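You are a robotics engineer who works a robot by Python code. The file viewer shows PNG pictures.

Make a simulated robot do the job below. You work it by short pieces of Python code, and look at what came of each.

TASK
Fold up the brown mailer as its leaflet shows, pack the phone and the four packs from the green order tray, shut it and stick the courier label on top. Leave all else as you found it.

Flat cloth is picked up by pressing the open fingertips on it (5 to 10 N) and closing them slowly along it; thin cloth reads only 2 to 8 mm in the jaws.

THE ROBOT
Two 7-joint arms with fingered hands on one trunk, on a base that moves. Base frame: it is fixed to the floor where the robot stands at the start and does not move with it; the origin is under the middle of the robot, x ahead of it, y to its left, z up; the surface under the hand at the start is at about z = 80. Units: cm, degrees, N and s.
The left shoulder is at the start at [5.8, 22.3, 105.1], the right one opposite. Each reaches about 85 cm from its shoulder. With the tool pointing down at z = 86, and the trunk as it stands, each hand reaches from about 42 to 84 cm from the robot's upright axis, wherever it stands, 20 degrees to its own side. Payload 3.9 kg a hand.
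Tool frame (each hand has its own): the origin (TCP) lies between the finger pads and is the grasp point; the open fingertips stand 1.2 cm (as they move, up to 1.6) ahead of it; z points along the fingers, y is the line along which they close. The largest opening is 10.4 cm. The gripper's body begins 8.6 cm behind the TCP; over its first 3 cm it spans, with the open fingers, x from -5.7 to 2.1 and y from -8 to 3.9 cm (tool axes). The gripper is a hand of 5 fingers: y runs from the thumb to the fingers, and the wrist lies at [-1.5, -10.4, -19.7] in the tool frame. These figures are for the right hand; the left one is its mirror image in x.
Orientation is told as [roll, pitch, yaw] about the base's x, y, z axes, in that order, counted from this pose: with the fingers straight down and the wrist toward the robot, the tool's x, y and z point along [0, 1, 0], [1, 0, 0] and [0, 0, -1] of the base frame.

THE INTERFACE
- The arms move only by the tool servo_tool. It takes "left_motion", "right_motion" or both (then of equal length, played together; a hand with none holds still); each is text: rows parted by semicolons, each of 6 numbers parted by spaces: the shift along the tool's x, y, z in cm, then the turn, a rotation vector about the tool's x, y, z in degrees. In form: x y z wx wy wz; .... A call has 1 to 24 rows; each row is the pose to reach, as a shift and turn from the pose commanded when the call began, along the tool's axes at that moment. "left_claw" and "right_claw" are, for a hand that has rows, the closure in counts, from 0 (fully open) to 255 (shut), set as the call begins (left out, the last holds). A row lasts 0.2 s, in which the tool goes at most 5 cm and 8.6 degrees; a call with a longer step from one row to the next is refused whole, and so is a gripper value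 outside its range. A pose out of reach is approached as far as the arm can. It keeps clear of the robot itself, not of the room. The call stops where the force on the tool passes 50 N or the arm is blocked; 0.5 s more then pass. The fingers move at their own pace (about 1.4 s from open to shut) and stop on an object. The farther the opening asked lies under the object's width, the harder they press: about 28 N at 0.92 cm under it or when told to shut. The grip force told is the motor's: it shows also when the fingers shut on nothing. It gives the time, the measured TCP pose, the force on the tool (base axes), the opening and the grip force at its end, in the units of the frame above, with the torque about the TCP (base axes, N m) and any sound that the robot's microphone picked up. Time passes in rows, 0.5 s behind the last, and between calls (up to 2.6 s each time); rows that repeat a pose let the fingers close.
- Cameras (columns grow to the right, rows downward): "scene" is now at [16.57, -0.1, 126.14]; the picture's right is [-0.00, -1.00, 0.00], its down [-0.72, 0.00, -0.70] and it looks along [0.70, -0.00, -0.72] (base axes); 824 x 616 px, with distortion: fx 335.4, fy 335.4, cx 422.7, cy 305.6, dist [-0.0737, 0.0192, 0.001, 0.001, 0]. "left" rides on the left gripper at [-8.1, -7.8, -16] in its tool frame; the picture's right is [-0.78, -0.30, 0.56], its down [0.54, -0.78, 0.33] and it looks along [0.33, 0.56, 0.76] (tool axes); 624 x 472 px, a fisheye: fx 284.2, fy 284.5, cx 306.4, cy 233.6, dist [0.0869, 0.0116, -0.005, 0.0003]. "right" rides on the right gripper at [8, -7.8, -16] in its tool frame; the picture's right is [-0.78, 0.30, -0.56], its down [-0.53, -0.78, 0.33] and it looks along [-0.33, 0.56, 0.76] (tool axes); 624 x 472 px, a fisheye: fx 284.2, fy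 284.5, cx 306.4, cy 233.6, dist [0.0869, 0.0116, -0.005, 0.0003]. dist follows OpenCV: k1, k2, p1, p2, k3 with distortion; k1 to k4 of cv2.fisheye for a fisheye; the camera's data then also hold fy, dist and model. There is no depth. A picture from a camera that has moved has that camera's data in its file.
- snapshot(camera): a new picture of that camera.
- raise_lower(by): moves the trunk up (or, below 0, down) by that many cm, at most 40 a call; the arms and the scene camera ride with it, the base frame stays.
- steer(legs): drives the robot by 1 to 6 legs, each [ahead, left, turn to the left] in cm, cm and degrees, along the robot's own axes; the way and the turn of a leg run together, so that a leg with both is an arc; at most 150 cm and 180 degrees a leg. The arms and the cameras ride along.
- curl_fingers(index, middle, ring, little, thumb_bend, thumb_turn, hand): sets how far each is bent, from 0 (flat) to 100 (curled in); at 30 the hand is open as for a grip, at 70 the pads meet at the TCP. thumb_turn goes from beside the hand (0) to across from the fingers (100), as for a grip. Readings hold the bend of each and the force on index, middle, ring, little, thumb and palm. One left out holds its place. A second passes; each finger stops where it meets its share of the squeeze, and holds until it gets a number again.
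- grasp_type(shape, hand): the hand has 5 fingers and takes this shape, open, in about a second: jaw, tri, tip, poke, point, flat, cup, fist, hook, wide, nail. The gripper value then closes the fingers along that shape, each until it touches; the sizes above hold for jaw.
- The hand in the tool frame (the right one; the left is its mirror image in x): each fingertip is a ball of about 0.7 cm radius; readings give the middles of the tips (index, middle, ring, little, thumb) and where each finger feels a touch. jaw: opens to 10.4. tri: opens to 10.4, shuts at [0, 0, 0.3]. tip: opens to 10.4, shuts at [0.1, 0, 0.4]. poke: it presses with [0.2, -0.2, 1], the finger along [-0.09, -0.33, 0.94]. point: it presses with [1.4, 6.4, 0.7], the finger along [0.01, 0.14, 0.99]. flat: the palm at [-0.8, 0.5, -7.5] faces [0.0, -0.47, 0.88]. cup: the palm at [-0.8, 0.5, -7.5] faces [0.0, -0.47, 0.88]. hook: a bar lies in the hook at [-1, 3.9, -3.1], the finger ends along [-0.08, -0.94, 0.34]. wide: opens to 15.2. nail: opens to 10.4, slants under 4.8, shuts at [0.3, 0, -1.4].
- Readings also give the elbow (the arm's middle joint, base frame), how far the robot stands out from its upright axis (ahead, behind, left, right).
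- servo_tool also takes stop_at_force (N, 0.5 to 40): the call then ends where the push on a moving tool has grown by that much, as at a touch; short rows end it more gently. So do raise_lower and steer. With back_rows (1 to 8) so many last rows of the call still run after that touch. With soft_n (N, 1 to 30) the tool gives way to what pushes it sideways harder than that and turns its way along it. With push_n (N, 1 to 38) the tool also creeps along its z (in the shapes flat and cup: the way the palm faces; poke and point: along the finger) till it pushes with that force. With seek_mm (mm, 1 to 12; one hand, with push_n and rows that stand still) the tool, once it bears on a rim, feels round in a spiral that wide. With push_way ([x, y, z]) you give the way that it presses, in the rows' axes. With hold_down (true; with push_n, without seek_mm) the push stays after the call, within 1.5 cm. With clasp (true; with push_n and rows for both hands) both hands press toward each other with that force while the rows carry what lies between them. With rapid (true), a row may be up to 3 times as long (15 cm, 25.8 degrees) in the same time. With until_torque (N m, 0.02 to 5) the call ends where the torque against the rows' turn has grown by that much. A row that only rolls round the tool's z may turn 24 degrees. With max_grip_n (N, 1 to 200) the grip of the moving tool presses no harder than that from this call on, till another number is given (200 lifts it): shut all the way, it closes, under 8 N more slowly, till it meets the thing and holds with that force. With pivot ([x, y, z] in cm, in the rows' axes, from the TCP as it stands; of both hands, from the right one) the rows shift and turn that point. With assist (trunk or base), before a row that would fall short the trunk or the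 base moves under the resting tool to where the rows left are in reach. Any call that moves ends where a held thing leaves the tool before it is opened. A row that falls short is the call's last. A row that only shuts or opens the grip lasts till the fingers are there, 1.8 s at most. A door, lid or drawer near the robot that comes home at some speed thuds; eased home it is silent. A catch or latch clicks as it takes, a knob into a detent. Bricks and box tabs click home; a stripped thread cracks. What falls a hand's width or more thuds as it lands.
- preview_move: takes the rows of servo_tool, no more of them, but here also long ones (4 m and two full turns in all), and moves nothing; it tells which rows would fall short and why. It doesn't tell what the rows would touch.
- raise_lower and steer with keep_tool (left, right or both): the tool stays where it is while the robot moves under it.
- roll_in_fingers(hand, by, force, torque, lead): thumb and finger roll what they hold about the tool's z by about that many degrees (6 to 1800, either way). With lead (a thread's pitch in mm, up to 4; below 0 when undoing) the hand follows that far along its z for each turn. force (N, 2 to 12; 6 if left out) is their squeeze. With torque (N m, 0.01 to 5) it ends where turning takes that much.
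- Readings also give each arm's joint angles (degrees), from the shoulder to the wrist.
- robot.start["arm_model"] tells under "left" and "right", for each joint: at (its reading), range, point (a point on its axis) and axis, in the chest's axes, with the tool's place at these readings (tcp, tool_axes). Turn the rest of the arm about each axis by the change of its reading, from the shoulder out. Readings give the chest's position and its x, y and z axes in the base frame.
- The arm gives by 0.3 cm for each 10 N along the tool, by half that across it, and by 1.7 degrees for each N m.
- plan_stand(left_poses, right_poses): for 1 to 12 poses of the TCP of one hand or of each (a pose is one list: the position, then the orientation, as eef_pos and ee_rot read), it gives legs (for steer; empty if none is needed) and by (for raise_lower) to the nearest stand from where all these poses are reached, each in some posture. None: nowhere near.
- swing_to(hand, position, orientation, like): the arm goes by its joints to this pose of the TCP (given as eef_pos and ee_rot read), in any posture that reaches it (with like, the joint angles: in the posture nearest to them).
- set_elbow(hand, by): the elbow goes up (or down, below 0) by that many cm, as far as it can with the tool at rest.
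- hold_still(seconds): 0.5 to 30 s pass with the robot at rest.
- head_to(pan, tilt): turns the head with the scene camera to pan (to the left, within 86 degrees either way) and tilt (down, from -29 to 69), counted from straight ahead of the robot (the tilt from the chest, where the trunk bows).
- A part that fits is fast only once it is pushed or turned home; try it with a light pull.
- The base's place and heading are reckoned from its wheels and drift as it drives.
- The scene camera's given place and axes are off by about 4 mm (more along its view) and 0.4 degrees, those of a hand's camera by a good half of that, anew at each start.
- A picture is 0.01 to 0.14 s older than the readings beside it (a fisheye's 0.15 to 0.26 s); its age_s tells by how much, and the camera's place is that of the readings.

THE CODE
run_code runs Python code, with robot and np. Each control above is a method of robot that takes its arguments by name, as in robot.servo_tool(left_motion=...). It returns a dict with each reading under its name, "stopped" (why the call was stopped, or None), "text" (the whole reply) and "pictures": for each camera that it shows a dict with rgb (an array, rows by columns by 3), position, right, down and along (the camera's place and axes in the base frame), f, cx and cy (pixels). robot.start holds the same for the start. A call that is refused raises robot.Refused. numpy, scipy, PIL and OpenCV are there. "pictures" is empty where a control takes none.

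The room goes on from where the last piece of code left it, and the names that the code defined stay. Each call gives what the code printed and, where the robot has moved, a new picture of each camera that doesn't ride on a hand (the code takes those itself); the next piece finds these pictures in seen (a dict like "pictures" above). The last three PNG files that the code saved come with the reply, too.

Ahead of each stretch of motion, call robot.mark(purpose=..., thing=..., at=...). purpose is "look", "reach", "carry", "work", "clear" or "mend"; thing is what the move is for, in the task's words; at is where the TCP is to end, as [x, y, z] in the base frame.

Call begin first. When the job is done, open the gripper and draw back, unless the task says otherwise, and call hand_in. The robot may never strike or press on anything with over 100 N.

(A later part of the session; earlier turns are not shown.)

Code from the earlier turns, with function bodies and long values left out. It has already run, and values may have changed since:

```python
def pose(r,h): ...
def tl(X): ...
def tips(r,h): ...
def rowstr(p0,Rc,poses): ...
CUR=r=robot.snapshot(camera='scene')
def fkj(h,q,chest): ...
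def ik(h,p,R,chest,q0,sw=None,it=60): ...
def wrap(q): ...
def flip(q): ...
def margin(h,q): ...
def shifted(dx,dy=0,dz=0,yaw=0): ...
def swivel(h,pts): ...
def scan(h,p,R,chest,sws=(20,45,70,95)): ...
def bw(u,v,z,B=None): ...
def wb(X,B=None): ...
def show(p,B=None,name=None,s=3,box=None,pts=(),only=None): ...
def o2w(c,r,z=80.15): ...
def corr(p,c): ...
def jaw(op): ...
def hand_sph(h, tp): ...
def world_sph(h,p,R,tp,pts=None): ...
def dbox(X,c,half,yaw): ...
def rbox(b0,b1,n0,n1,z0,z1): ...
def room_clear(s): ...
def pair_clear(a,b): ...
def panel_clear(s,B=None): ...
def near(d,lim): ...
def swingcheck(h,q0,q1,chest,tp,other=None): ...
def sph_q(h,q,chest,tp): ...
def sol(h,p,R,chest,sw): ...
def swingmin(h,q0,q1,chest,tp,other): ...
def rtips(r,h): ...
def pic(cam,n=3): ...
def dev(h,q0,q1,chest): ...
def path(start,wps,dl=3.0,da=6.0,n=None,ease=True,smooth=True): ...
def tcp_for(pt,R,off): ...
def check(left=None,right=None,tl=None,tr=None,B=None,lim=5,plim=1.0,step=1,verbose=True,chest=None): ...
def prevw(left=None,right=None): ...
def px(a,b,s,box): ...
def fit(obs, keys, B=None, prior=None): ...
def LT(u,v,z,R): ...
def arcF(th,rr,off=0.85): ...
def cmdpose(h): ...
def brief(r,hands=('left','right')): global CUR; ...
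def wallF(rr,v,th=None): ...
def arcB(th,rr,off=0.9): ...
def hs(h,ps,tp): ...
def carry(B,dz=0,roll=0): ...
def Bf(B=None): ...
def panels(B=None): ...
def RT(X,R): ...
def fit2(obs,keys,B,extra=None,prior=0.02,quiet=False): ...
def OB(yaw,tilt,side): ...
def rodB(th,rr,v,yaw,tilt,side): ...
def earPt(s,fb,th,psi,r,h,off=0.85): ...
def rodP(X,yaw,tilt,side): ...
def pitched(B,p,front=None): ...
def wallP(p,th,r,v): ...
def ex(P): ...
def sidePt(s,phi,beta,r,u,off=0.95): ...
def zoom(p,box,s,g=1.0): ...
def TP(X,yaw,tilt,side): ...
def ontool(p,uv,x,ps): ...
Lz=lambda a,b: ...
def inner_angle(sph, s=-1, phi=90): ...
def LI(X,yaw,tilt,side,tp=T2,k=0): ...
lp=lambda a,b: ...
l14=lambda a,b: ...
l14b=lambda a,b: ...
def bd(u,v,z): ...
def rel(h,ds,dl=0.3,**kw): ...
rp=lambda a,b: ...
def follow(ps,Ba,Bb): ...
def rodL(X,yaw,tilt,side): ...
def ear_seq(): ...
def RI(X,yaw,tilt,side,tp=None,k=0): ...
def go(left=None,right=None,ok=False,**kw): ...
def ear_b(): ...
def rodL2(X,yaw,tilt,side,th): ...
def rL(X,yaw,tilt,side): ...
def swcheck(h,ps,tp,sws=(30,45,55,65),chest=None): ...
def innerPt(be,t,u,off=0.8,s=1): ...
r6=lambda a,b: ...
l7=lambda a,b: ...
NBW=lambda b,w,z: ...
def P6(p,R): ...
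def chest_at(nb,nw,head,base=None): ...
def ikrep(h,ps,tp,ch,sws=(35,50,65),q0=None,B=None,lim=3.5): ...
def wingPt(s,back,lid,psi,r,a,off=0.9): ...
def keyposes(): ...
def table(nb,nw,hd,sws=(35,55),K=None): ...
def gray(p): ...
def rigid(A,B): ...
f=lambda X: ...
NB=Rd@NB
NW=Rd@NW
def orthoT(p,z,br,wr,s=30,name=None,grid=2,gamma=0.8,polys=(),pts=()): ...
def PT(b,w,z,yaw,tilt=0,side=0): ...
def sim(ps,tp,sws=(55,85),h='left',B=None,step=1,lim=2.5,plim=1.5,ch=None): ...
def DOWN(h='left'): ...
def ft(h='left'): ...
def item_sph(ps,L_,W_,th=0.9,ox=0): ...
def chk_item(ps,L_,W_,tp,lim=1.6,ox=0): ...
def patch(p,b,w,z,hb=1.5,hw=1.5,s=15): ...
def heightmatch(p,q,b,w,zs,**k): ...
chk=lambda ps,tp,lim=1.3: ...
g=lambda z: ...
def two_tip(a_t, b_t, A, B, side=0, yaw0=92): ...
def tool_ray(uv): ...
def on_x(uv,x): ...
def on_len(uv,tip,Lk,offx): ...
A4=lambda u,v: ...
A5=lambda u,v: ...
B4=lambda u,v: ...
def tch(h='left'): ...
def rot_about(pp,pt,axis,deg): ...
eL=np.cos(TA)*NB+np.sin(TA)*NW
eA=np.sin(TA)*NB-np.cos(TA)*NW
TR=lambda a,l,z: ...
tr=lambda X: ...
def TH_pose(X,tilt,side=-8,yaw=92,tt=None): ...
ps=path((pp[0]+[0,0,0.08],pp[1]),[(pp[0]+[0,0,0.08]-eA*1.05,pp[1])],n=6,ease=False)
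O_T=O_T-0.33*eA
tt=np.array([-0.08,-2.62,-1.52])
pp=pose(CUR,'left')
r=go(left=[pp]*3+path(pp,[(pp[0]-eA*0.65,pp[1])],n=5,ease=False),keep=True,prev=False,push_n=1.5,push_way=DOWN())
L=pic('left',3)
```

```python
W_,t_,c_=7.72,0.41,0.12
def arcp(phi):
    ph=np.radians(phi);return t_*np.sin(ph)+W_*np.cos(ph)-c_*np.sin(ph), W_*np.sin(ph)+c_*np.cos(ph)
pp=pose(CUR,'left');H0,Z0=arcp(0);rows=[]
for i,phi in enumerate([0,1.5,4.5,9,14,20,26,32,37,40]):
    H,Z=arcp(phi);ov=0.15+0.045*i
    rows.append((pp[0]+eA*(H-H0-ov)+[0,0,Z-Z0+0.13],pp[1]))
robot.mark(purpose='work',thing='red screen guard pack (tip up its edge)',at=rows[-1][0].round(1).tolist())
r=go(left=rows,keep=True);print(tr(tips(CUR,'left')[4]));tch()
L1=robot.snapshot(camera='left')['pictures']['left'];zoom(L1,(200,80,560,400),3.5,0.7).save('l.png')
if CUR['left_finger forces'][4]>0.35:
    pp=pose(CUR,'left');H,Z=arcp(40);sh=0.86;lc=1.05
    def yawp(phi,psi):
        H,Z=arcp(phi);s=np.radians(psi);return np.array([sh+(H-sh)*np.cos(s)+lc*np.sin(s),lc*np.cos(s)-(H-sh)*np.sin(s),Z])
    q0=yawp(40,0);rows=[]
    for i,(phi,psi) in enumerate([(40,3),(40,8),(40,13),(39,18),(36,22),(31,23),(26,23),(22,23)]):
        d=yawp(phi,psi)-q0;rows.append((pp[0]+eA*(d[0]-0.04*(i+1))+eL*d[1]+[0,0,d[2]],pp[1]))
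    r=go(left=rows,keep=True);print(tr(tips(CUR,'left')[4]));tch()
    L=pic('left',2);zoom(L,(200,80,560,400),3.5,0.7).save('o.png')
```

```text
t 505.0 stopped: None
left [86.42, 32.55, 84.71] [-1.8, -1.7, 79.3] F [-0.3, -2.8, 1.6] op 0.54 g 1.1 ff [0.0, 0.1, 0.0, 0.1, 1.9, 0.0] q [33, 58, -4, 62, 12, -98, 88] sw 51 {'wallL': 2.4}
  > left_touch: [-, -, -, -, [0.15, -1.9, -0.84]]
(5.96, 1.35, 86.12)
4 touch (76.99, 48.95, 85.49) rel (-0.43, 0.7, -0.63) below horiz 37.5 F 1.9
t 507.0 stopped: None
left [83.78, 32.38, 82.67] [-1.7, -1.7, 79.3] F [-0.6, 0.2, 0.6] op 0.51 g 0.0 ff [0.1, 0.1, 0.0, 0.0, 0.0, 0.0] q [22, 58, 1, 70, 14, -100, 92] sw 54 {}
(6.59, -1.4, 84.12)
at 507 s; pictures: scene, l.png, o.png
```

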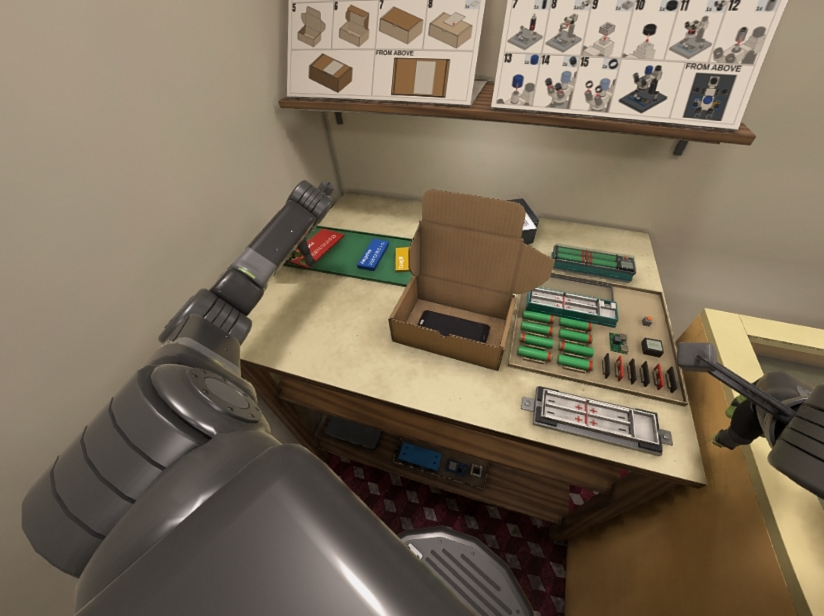

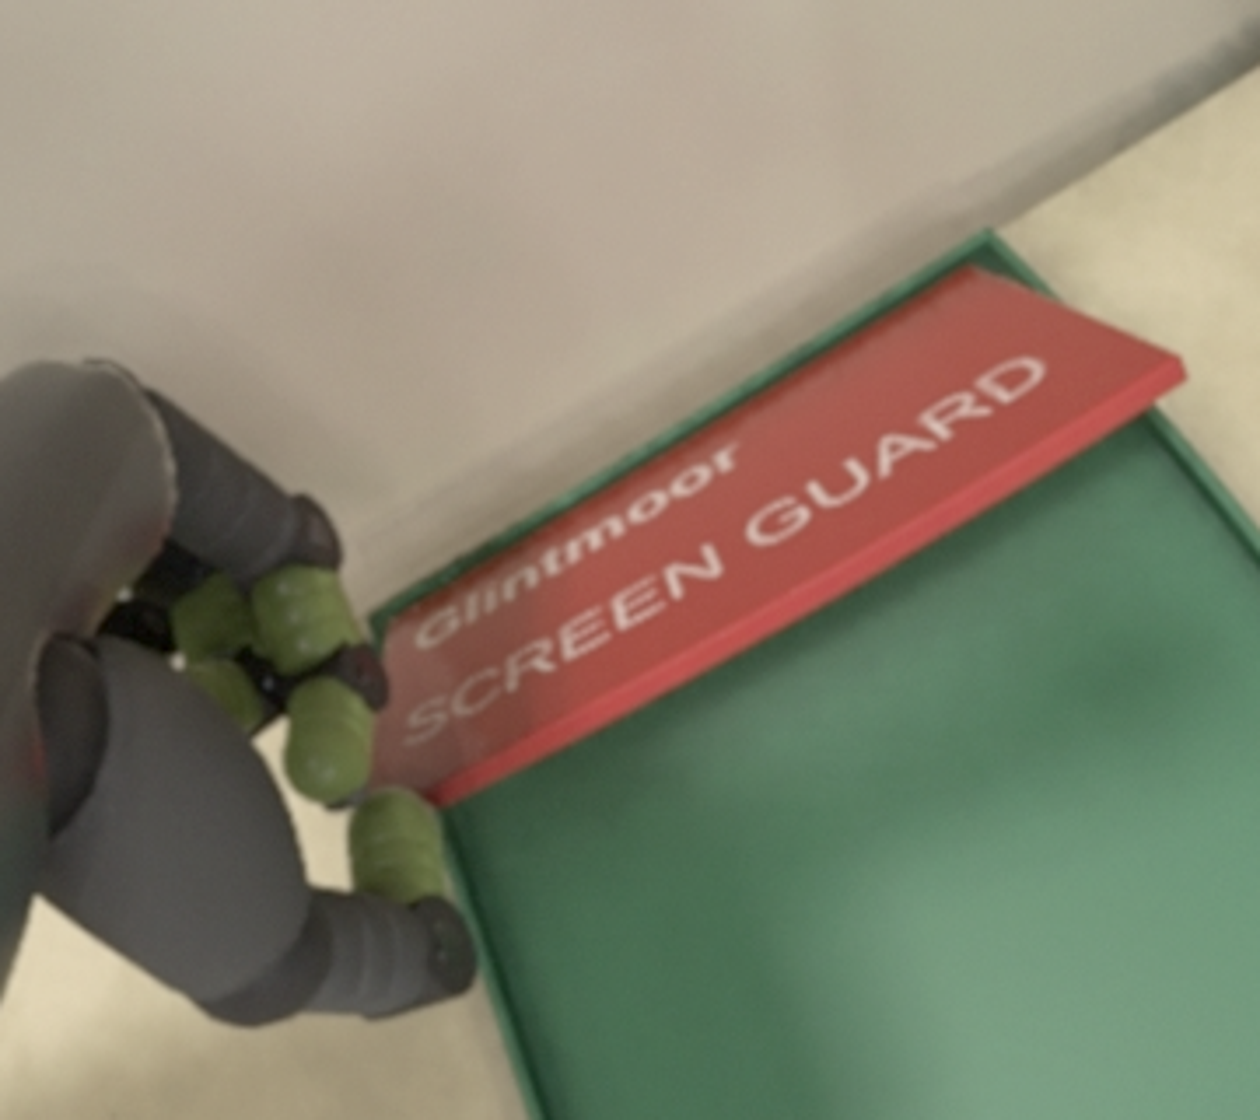

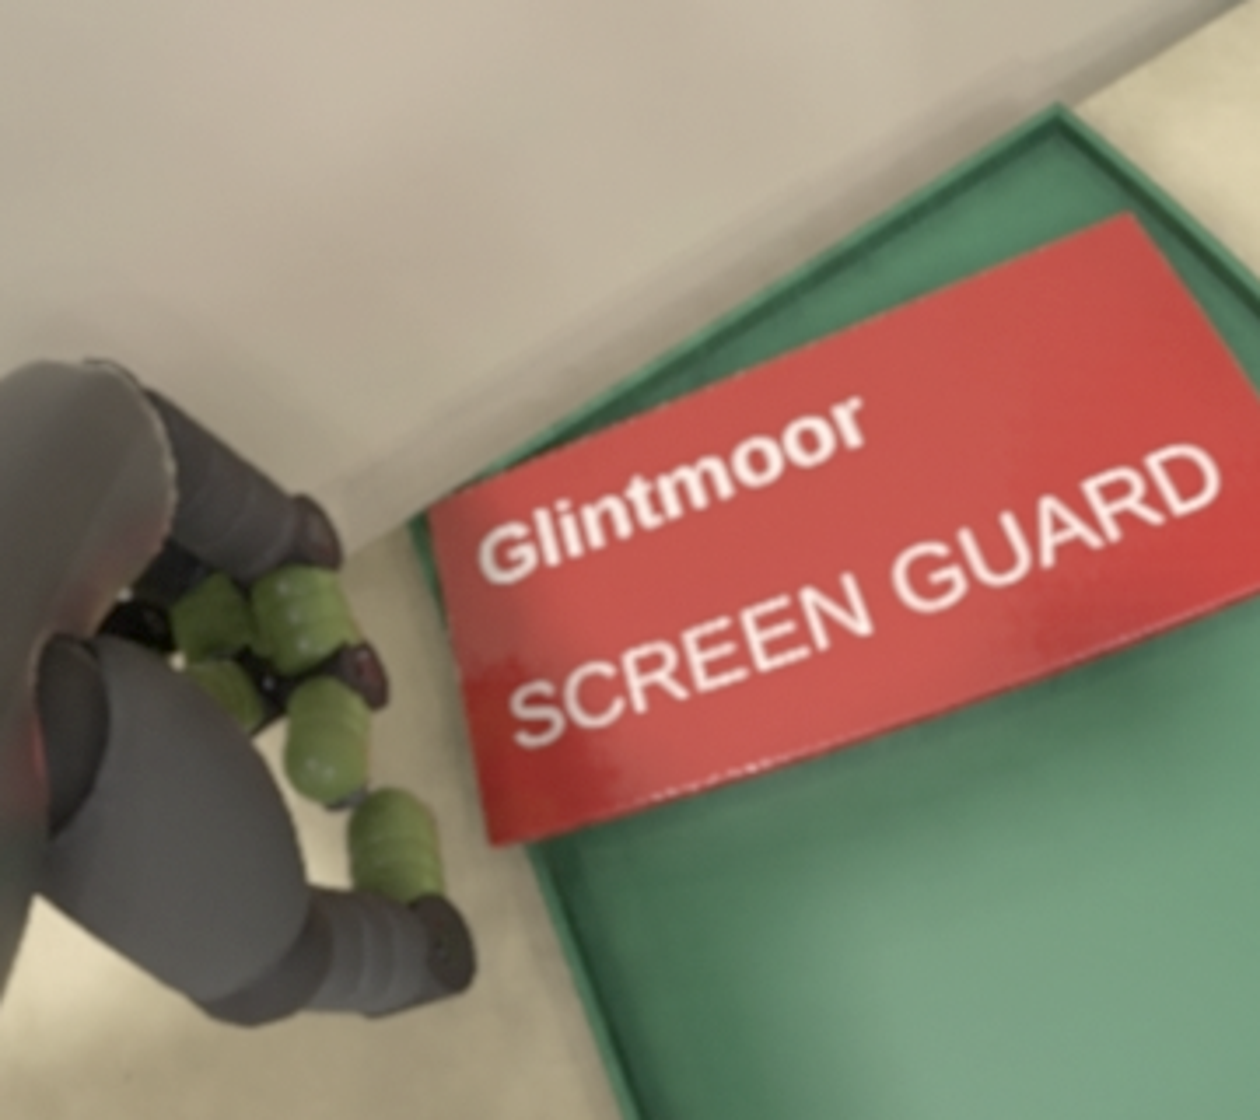

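```python
L=pic('left',6);S=pic('scene',8)
orthoT(L,81.1,(72,97),(34,60),42,'o.png',gamma=0.7,pts=list(tips(CUR,'left')[[4]]))
zoom(L,(280,80,624,400),4,0.7).save('l.png');zoom(S,(270,200,430,310),9,0.7).save('s.png')
print(f(np.array(L['position'])))
```

```text
(82.45, 42.16, 98.32)
at 507 s; pictures: o.png, l.png, s.png
```

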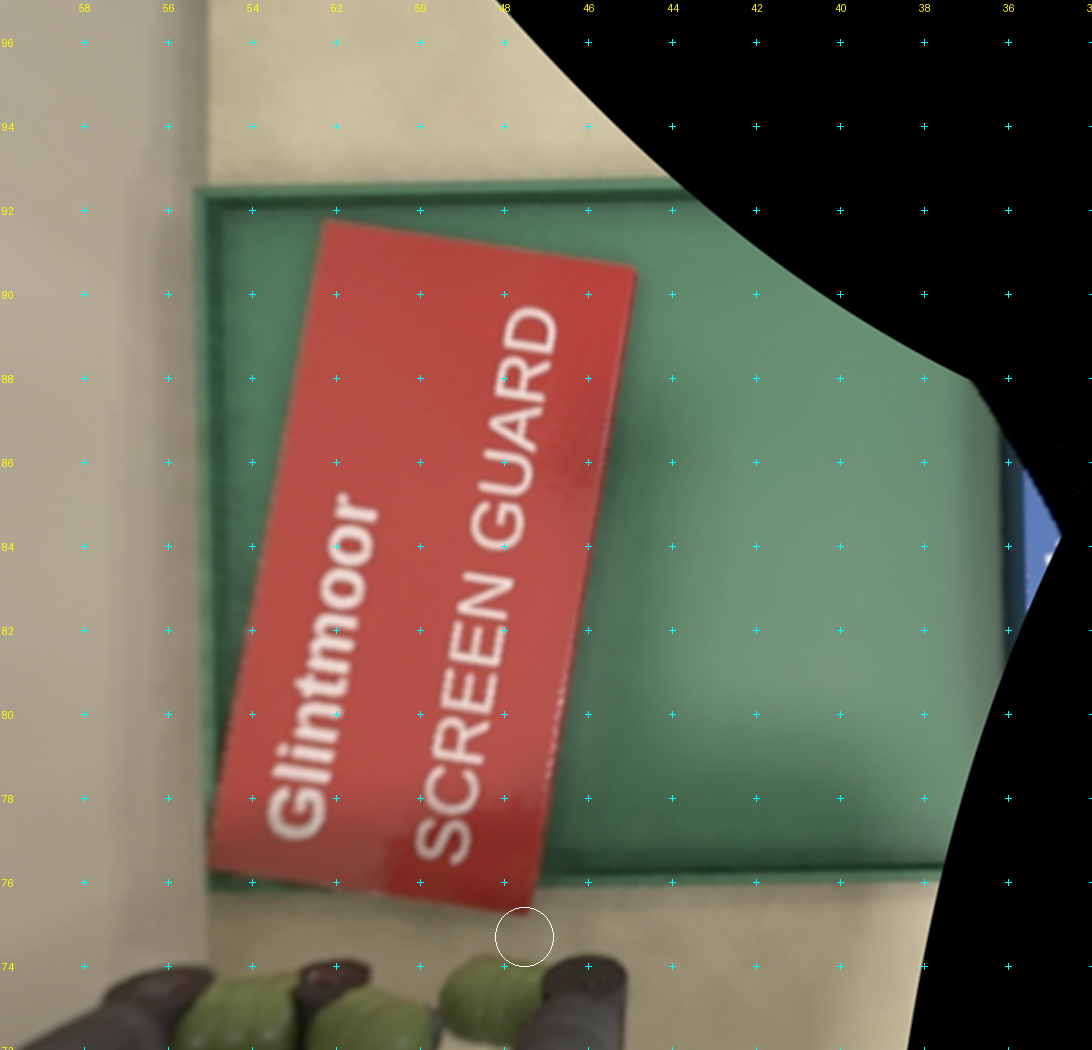

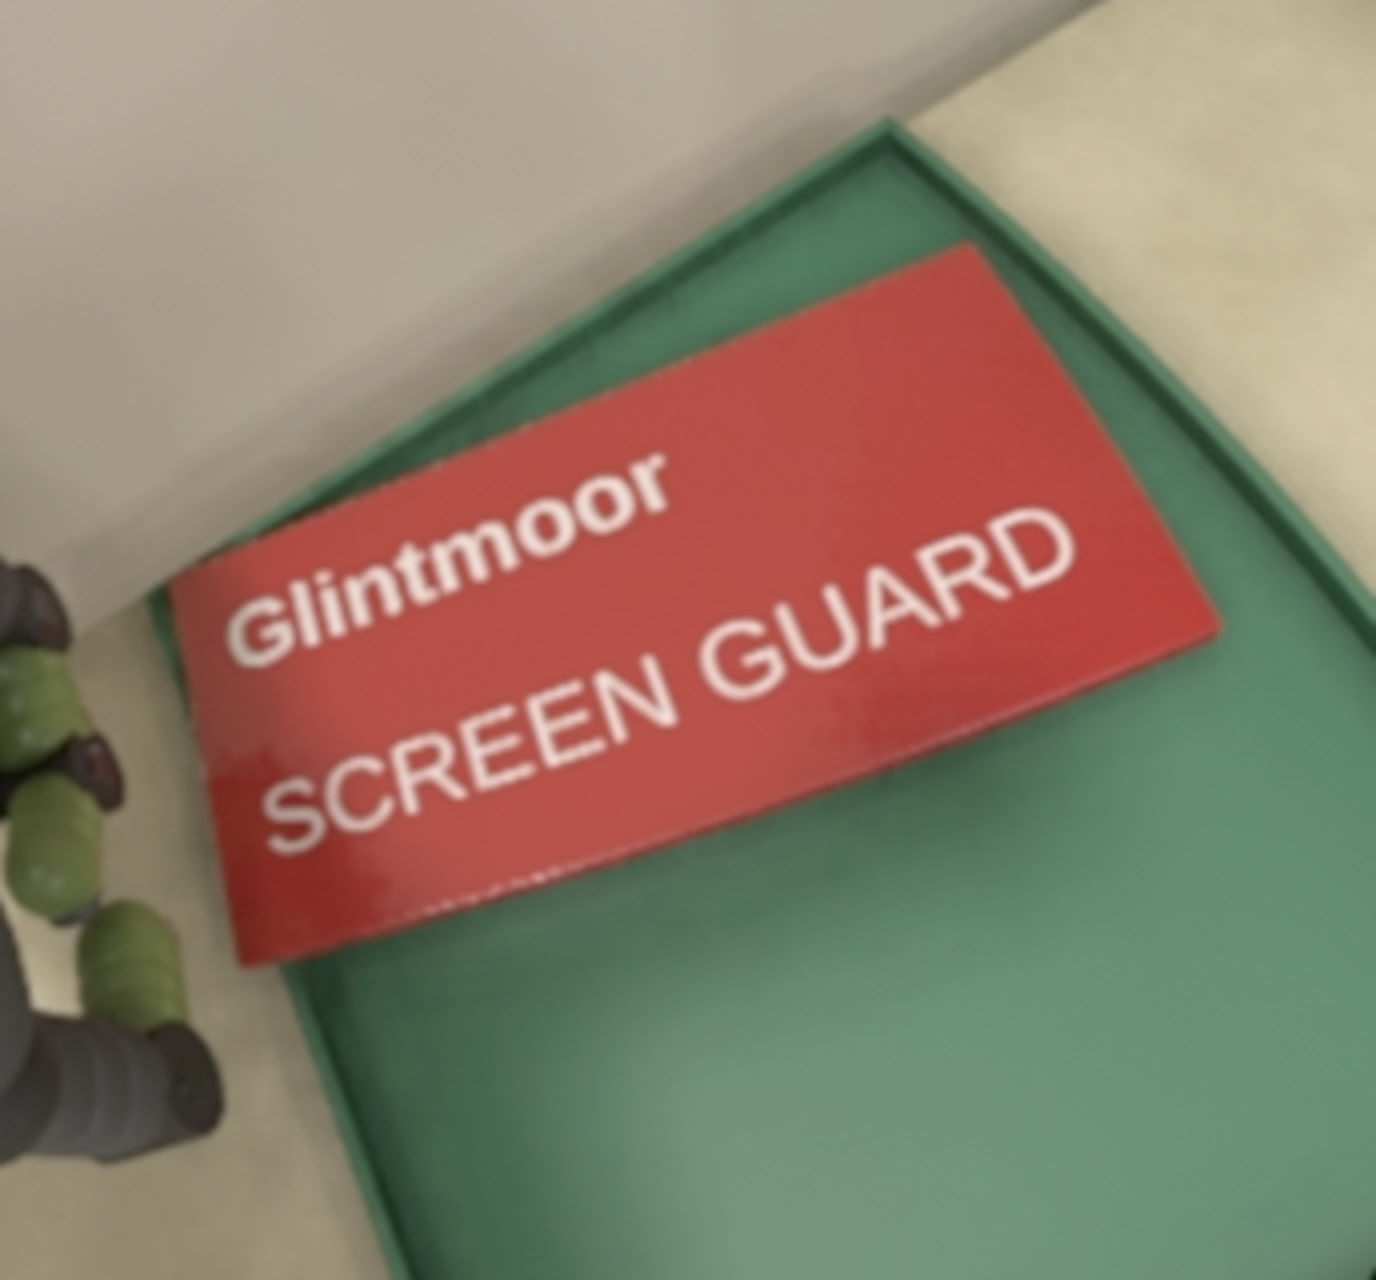

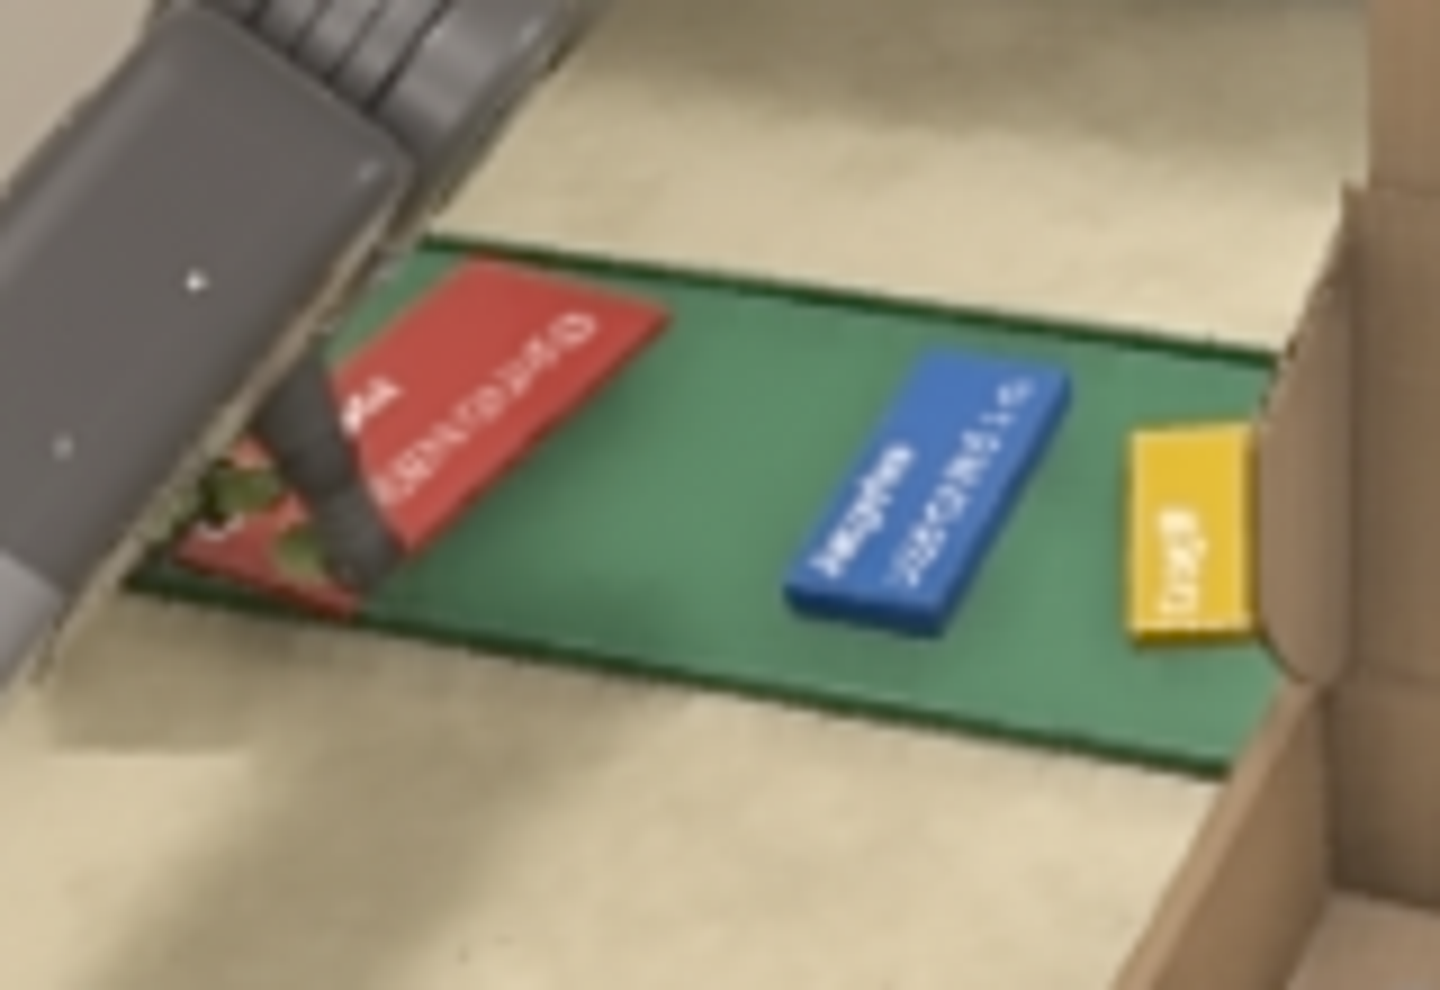

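```python
tt=np.array([[-0.6,4.75,0.38],[0.97,-0.4,-4.7],[2.46,-0.72,-5.59],[3.61,-0.88,-6.11],[0.0,-4.85,0.22]])
A_=NBW(85.7,54.2,82.6);B_=NBW(83.75,44.8,82.45)
(pz,Rz_),v=two_tip(tt[0],tt[4],A_,B_,side=-9,yaw0=81);print(v,f(pz))
p0=pose(CUR,'left')
ps=path(p0,[(p0[0]+[0,0,1.2]+2.5*NB-0.8*NW,p0[1]),(pz+[0,0,0.9]-0.5*NW,Rz_),(pz,Rz_)],n=9)
sim(ps+[(pz-[0,0,1.4],Rz_)],tt,sws=(45,60,80),plim=4,step=1)
print(robot.preview_move(left_motion=rowstr(*p0,ps+[(pz-[0,0,1.4],Rz_)]))['text'][:300])
```

```text
[81.97855917  1.27979225] (84.43, 49.61, 82.78)
0 (75.3, 49.8, 83.2) d54  | 45: J6:14 {'wallL': 1.9} | 60: J6:16 {'wallL': 1.9} | 80: J6:21 {'wallL': 1.9}  [35, 71, -32, 69, 37, -94, 105]
1 (76.2, 49.5, 83.7) d55  | 45: J6:14 {'wallL': 2.2} | 60: J6:16 {'wallL': 2.2} | 80: J6:21 {'wallL': 2.2}  [40, 70, -37, 66, 37, -94, 105]
2 (77.4, 49.3, 83.9) d56  | 45: J6:16 {'wallL': 2.4} | 60: J6:17 {'wallL': 2.4} | 80: J6:22 {'wallL': 2.4}  [46, 69, -42, 64, 37, -93, 104]
3 (79.2, 49.1, 83.9) d56  | 45: J6:19  | 60: J6:21  | 80: J6:26   [49, 68, -45, 60, 37, -89, 102]
4 (81.3, 49.1, 83.8) d58  | 45: J6:24  | 60: J6:26  | 80: J6:31   [54, 66, -49, 56, 37, -84, 100]
5 (83.1, 49.1, 83.8) d58  | 45: J6:29  | 60: J6:30  | 80: J6:35   [57, 65, -52, 52, 37, -80, 98]
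6 (84.1, 49.1, 83.7) d59  | 45: J6:32  | 60: J6:34  | 80: J6:38   [58, 64, -53, 50, 37, -77, 97]
7 (84.5, 49.1, 83.6) d59  | 45: J6:33  | 60: J6:35  | 80: J6:39   [57, 64, -52, 50, 37, -76, 96]
8 (84.4, 49.6, 82.8) d59  | 45: J6:35 {'wallL': 2.0} | 60: J6:37 {'wallL': 2.0} | 80: J6:41 {'wallL': 2.0}  [56, 64, -52, 49, 37, -74, 96]
9 (84.4, 49.6, 81.4) d59  | 45: J6:37 {'wallL': 2.0} | 60: J6:39 {'wallL': 2.0} | 80: J6:42 {'wallL': 2.0}  [55, 63, -51, 47, 36, -73, 96]
every row is in reach
left fingertips at the last pose, as now bent (base frame): [[92.6, 28.2, 84.6], [91.7, 29.8, 85.8], [89.9, 30.1, 86.4], [88.8, 30.3, 86.9], [92.3, 27.3, 82.8]]
at 507 s; pictures: scene
```

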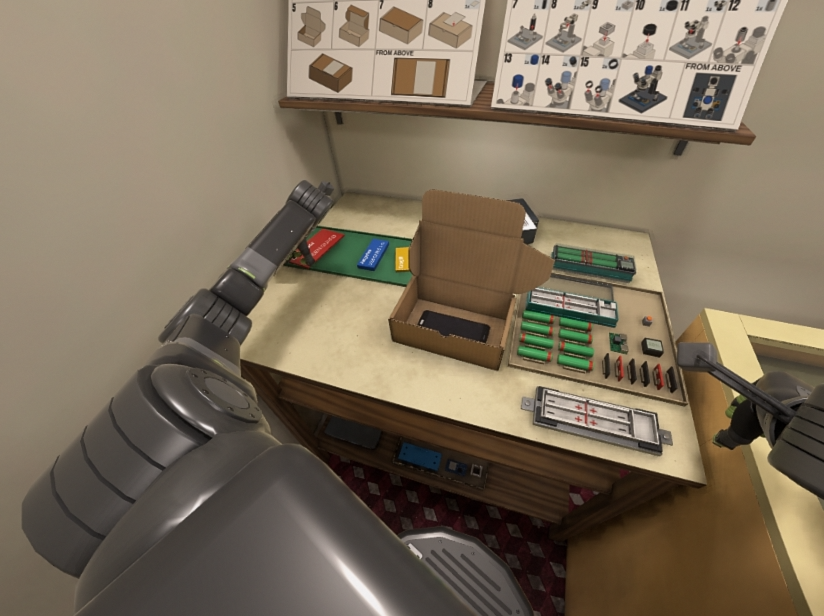

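```python
A_=NBW(85.7,54.15,82.6);B_=NBW(84.25,44.7,82.45)
(pz,Rz_),v=two_tip(tt[0],tt[4],A_,B_,side=-8,yaw0=81);print(v,f(pz))
p0=pose(CUR,'left')
ps=path(p0,[(p0[0]+[0,0,1.3]+2.0*NB-0.8*NW,p0[1]),(pz+[0,0,0.9]-0.5*NW,Rz_),(pz,Rz_)],n=9)
robot.mark(purpose='reach',thing='red screen guard pack',at=(pz-[0,0,1.3]).round(1).tolist())
r=go(left=ps,left_claw=45);ft();print(CUR['left_fingertips'],CUR['left_bend'])
L=pic('left',4);zoom(L,(150,100,560,440),3.5,0.7).save('l.png');orthoT(L,81.0,(74,94),(40,58),55,'o.png',gamma=0.7,pts=list(tips(CUR,'left')[[0,4]]))
```

```text
[84.96753523  1.34776553] (84.68, 49.52, 82.78)
t 509.9 stopped: None
left [93.56, 29.62, 82.85] [-8.2, -1.4, 72.4] F [-0.3, -0.1, 0.1] op 8.54 g 0.0 ff [0.0, 0.0, 0.0, 0.1, 0.0, 0.0] q [47, 51, -10, 45, 6, -81, 84] sw 43 {'wallL': 1.9, 'table': 1.6}
[(85.16, 54.56, 82.56), (83.04, 49.23, 87.35), (81.41, 49.03, 88.01), (80.19, 48.96, 88.36), (84.4, 44.53, 82.39)]
[[0.02, 4.97, 0.41], [0.97, -0.4, -4.7], [2.46, -0.72, -5.59], [3.61, -0.88, -6.11], [-0.07, -5.08, 0.35]] [37.0, 93.0, 95.0, 96.0, 37.0, 98.0]
at 510 s; pictures: scene, l.png, o.png
```

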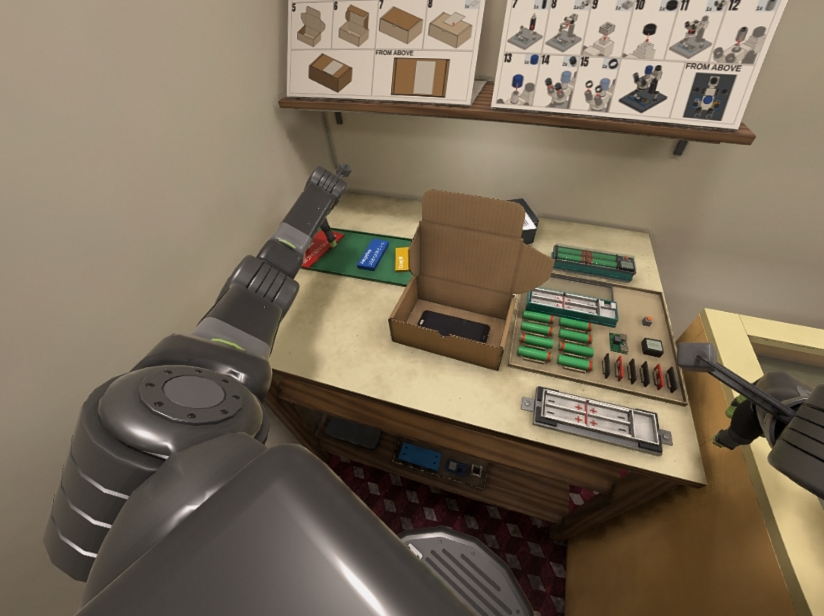

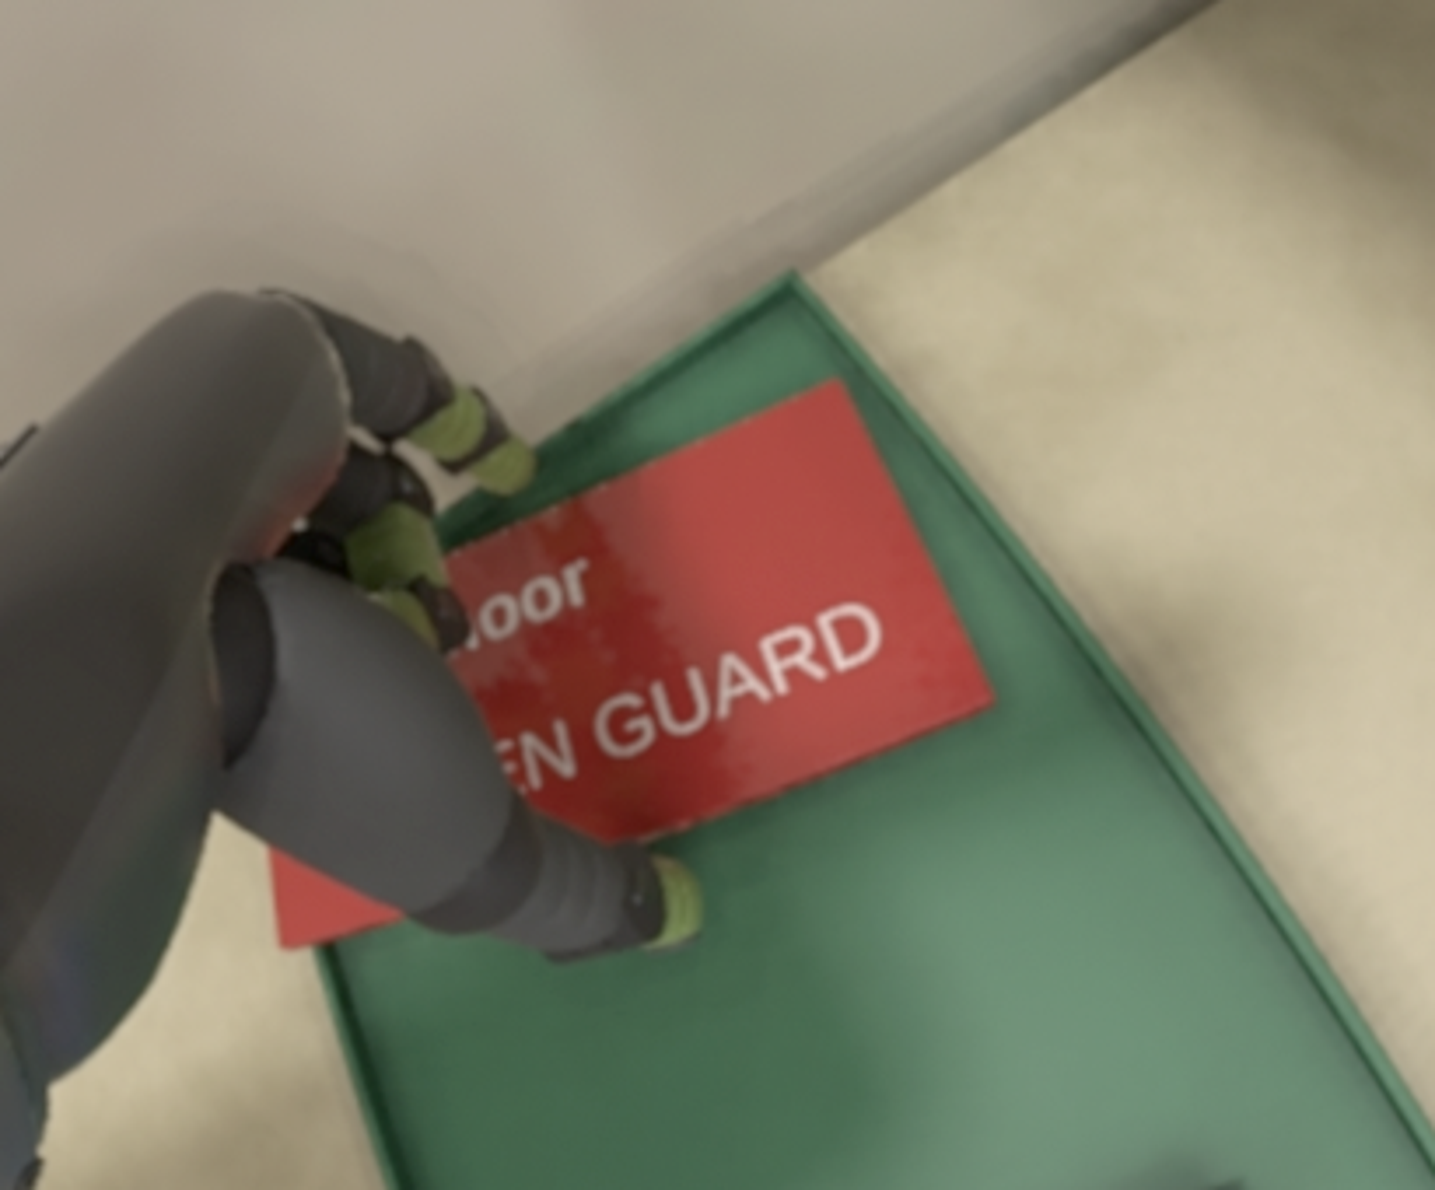

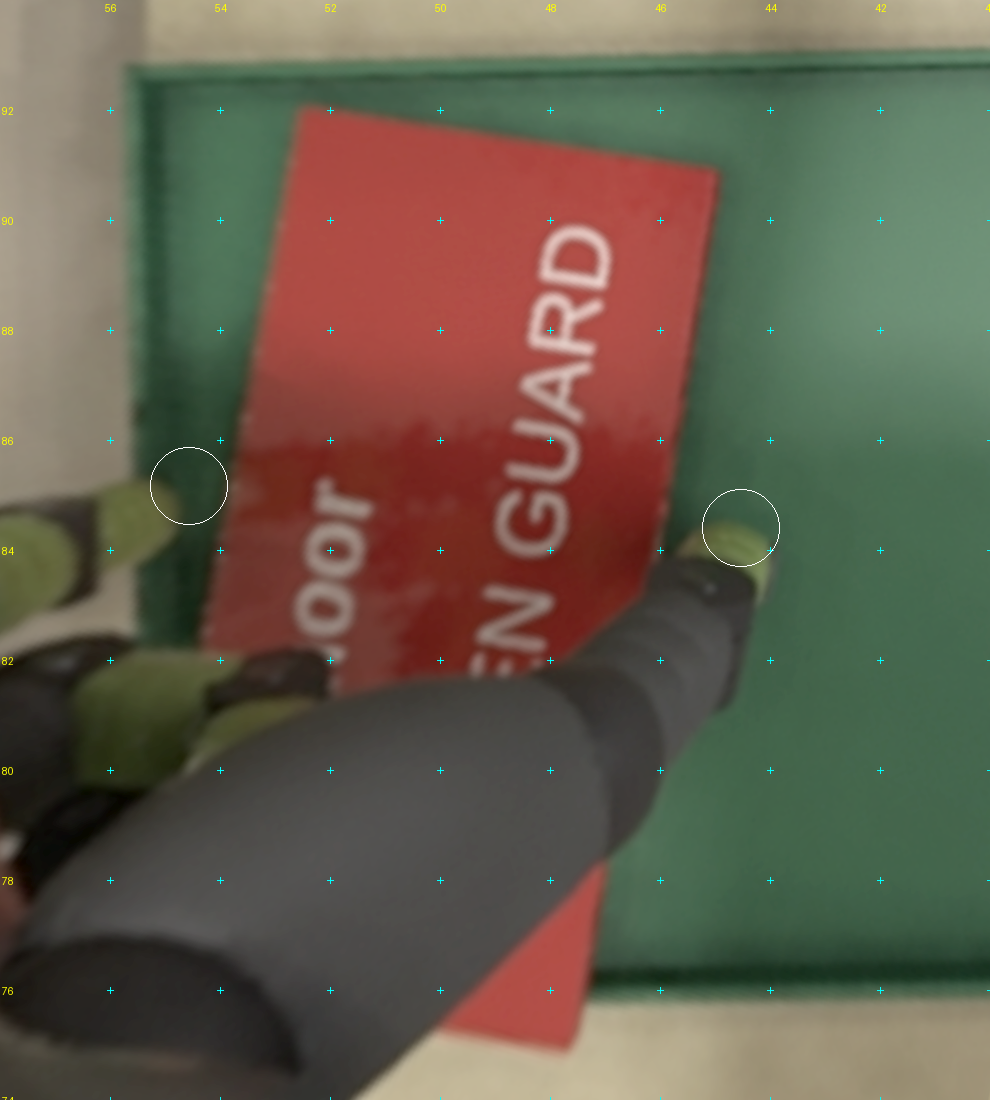

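```python
tt=np.array(CUR['left_fingertips'])
(pz,Rz_),v=two_tip(tt[0],tt[4],NBW(85.8,54.48,81.25),NBW(84.3,44.55,81.05),side=-8,yaw0=81);print(v,f(pz))
r=go(left=path(pose(CUR,'left'),[(pz+[0,0,0.7],Rz_)],n=3));ft()
r=go(left=path(pose(CUR,'left'),[(pz-[0,0,0.4],Rz_)],n=6,ease=False),stop_at_force=2.0);ft();tch()
L=pic('left',2);zoom(L,(150,100,560,440),3.5,0.7).save('l.png')
```

```text
[80.96600755  1.55082081] (85.02, 49.59, 81.52)
t 510.9 stopped: None
left [93.83, 29.44, 81.99] [-8.0, -1.3, 67.9] F [0.5, -0.6, -0.7] op 8.54 g 0.0 ff [0.1, 0.0, 0.0, 0.0, 0.0, 0.0] q [46, 51, -9, 45, 7, -78, 80] sw 44 {'wallL': 2.1, 'table': 0.8}
[(85.85, 54.39, 81.69), (83.33, 49.25, 86.5), (81.7, 49.18, 87.17), (80.48, 49.21, 87.52), (84.3, 44.46, 81.54)]
t 512.8 stopped: stopped in row 6 (left hand): the force on the tool changed by as much as was asked; the commanded pose now lies on the row's line, as far along as the tool got
left [93.98, 29.51, 81.6] [-7.9, -1.3, 67.9] F [-0.6, 0.3, 0.0] op 8.55 g 0.2 ff [0.1, 0.1, 0.0, 0.0, 0.1, 0.0] q [46, 51, -10, 43, 7, -76, 80] sw 44 {'wallL': 2.0, 'table': 0.4}
[(85.98, 54.49, 81.3), (83.47, 49.35, 86.11), (81.84, 49.28, 86.78), (80.62, 49.31, 87.13), (84.43, 44.56, 81.15)]
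at 513 s; pictures: scene, l.png
```

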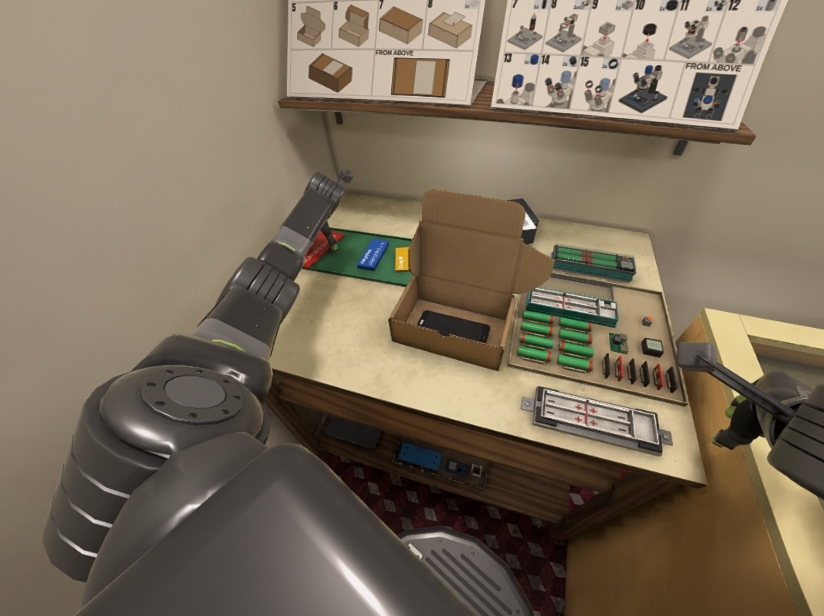

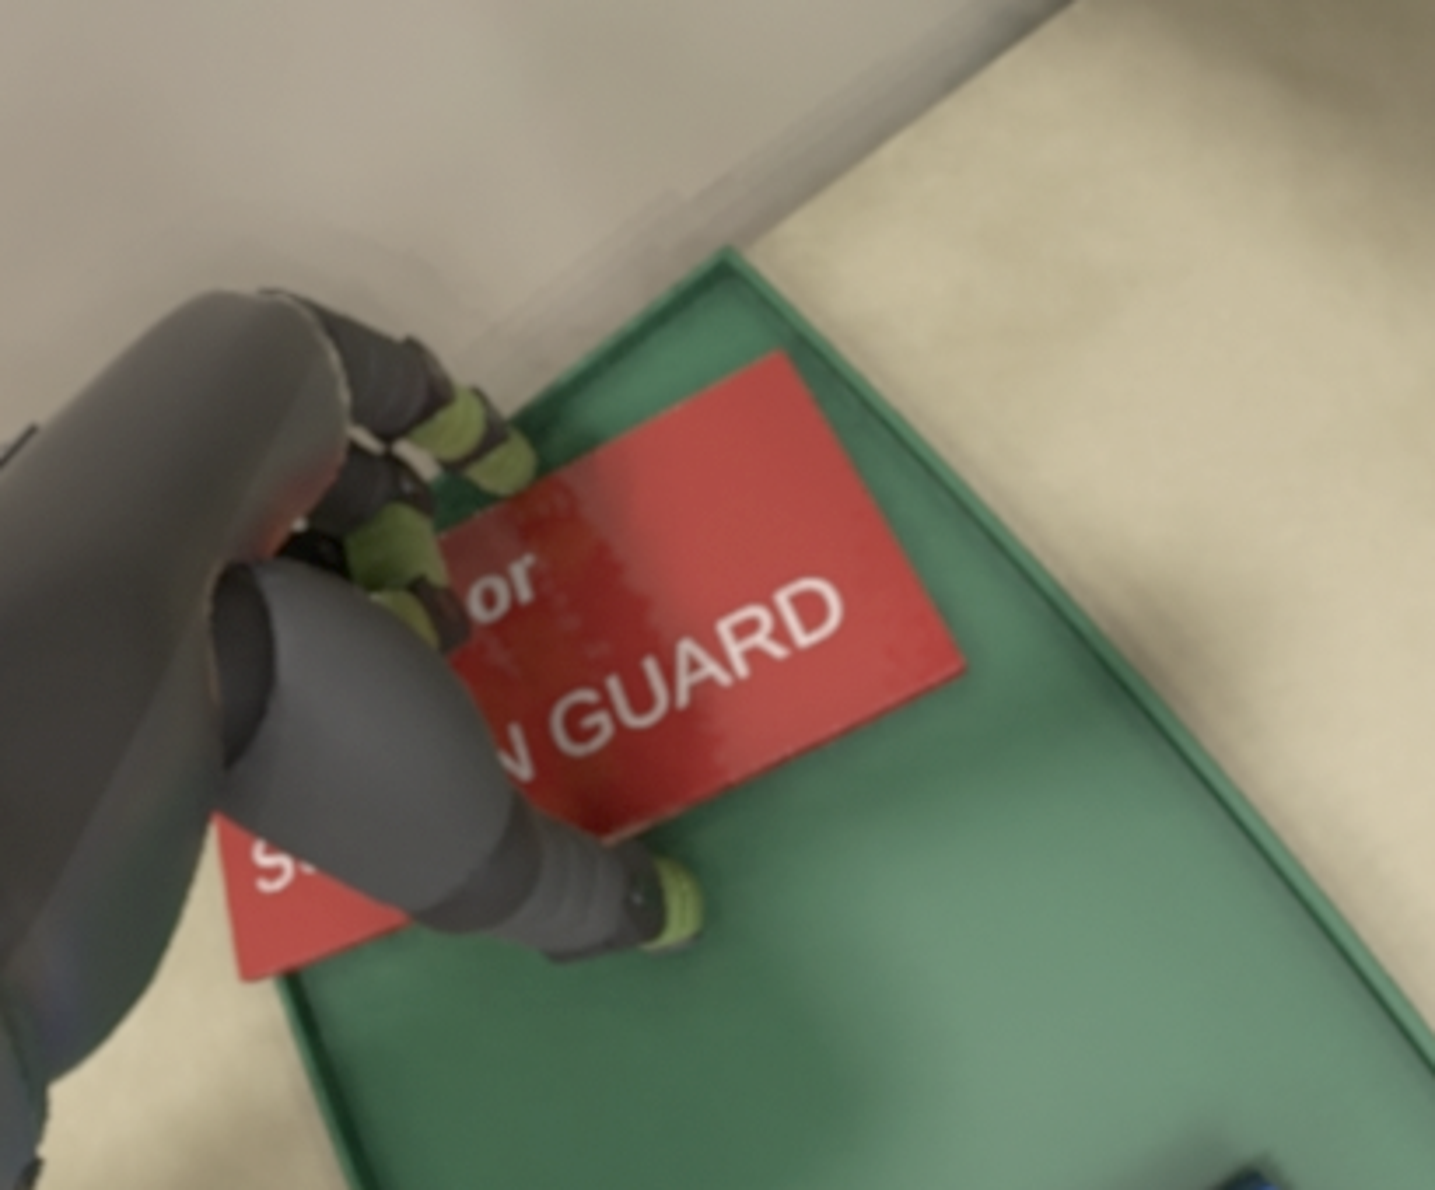

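```python
pp=pose(CUR,'left')
r=go(left=[(pp[0]-[0,0,0.08],pp[1])]*4,keep=True,prev=False,left_claw=78,max_grip_n=6);ft();tch()
ff=CUR['left_finger forces']
if ff[0]>1 and ff[4]>1:
    pp=pose(CUR,'left');mid=tips(CUR,'left')[[0,4]].mean(0);rows=[]
    for db,dw,dz,dy in [(-0.2,-0.15,0.1,0),(-0.9,-0.6,0.14,0),(-1.9,-1.2,0.18,0.5),(-3.1,-1.9,0.22,3),(-4.3,-2.5,0.26,6),(-5.1,-2.85,0.29,8.3),(-5.4,-3.0,0.3,9)]:
        q=rot_about(pp,mid,[0,0,1],dy) if dy else pp
        rows.append((q[0]+db*NB+dw*NW+[0,0,dz],q[1]))
    robot.mark(purpose='work',thing='red screen guard pack (draw it onto the rim)',at=rows[-1][0].round(1).tolist())
    r=go(left=rows,keep=True);ft();tch()
L=pic('left',4);zoom(L,(150,100,560,440),3.5,0.7).save('l.png');orthoT(L,81.3,(66,92),(36,58),42,'o.png',gamma=0.7,pts=list(tips(CUR,'left')[[0,4]]))
```

```text
t 514.5 stopped: None
left [93.84, 29.6, 81.53] [-7.9, -1.3, 68.1] F [-0.36, -0.68, 2.47] op 7.54 g 5.8 ff [4.4, 0.0, 0.0, 0.1, 6.9, 0.0] q [46, 51, -10, 43, 7, -77, 80] sw 44 {'wallL': 2.4, 'table': 0.4}
  > left_touch: [[0.04, 3.7, 0.49], -, -, -, [0.23, -4.4, 0.56]]
[(85.68, 53.63, 81.24), (83.22, 49.55, 87.05), (81.53, 49.41, 87.52), (80.37, 49.47, 87.96), (84.24, 45.02, 81.15)]
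0 touch (85.6, 53.3, 81.12) rel (-0.08, -0.33, -0.11) below horiz 18.3 F 4.4
4 touch (84.14, 45.33, 80.84) rel (-0.1, 0.32, -0.31) below horiz 42.7 F 6.9
t 516.5 stopped: None
left [87.96, 27.69, 81.67] [-8.0, -1.6, 77.0] F [-0.2, 0.5, 0.5] op 7.41 g 6.6 ff [5.4, 0.0, 0.0, 0.0, 5.2, 0.0] q [31, 52, -3, 66, 8, -94, 93] sw 48 {'table': 0.5}
  > left_touch: [[0.0, 3.67, 0.5], -, -, -, [0.04, -4.09, 0.31]]
[(79.75, 50.68, 81.43), (77.95, 46.04, 87.26), (76.27, 45.9, 87.73), (75.03, 45.87, 88.08), (79.68, 41.91, 81.22)]
0 touch (79.75, 50.16, 81.28) rel (0.01, -0.52, -0.15) below horiz 16.7 F 5.4
4 touch (79.66, 42.4, 81.24) rel (-0.02, 0.49, 0.02) below horiz -2.4 F 5.2
at 516 s; pictures: scene, l.png, o.png
```

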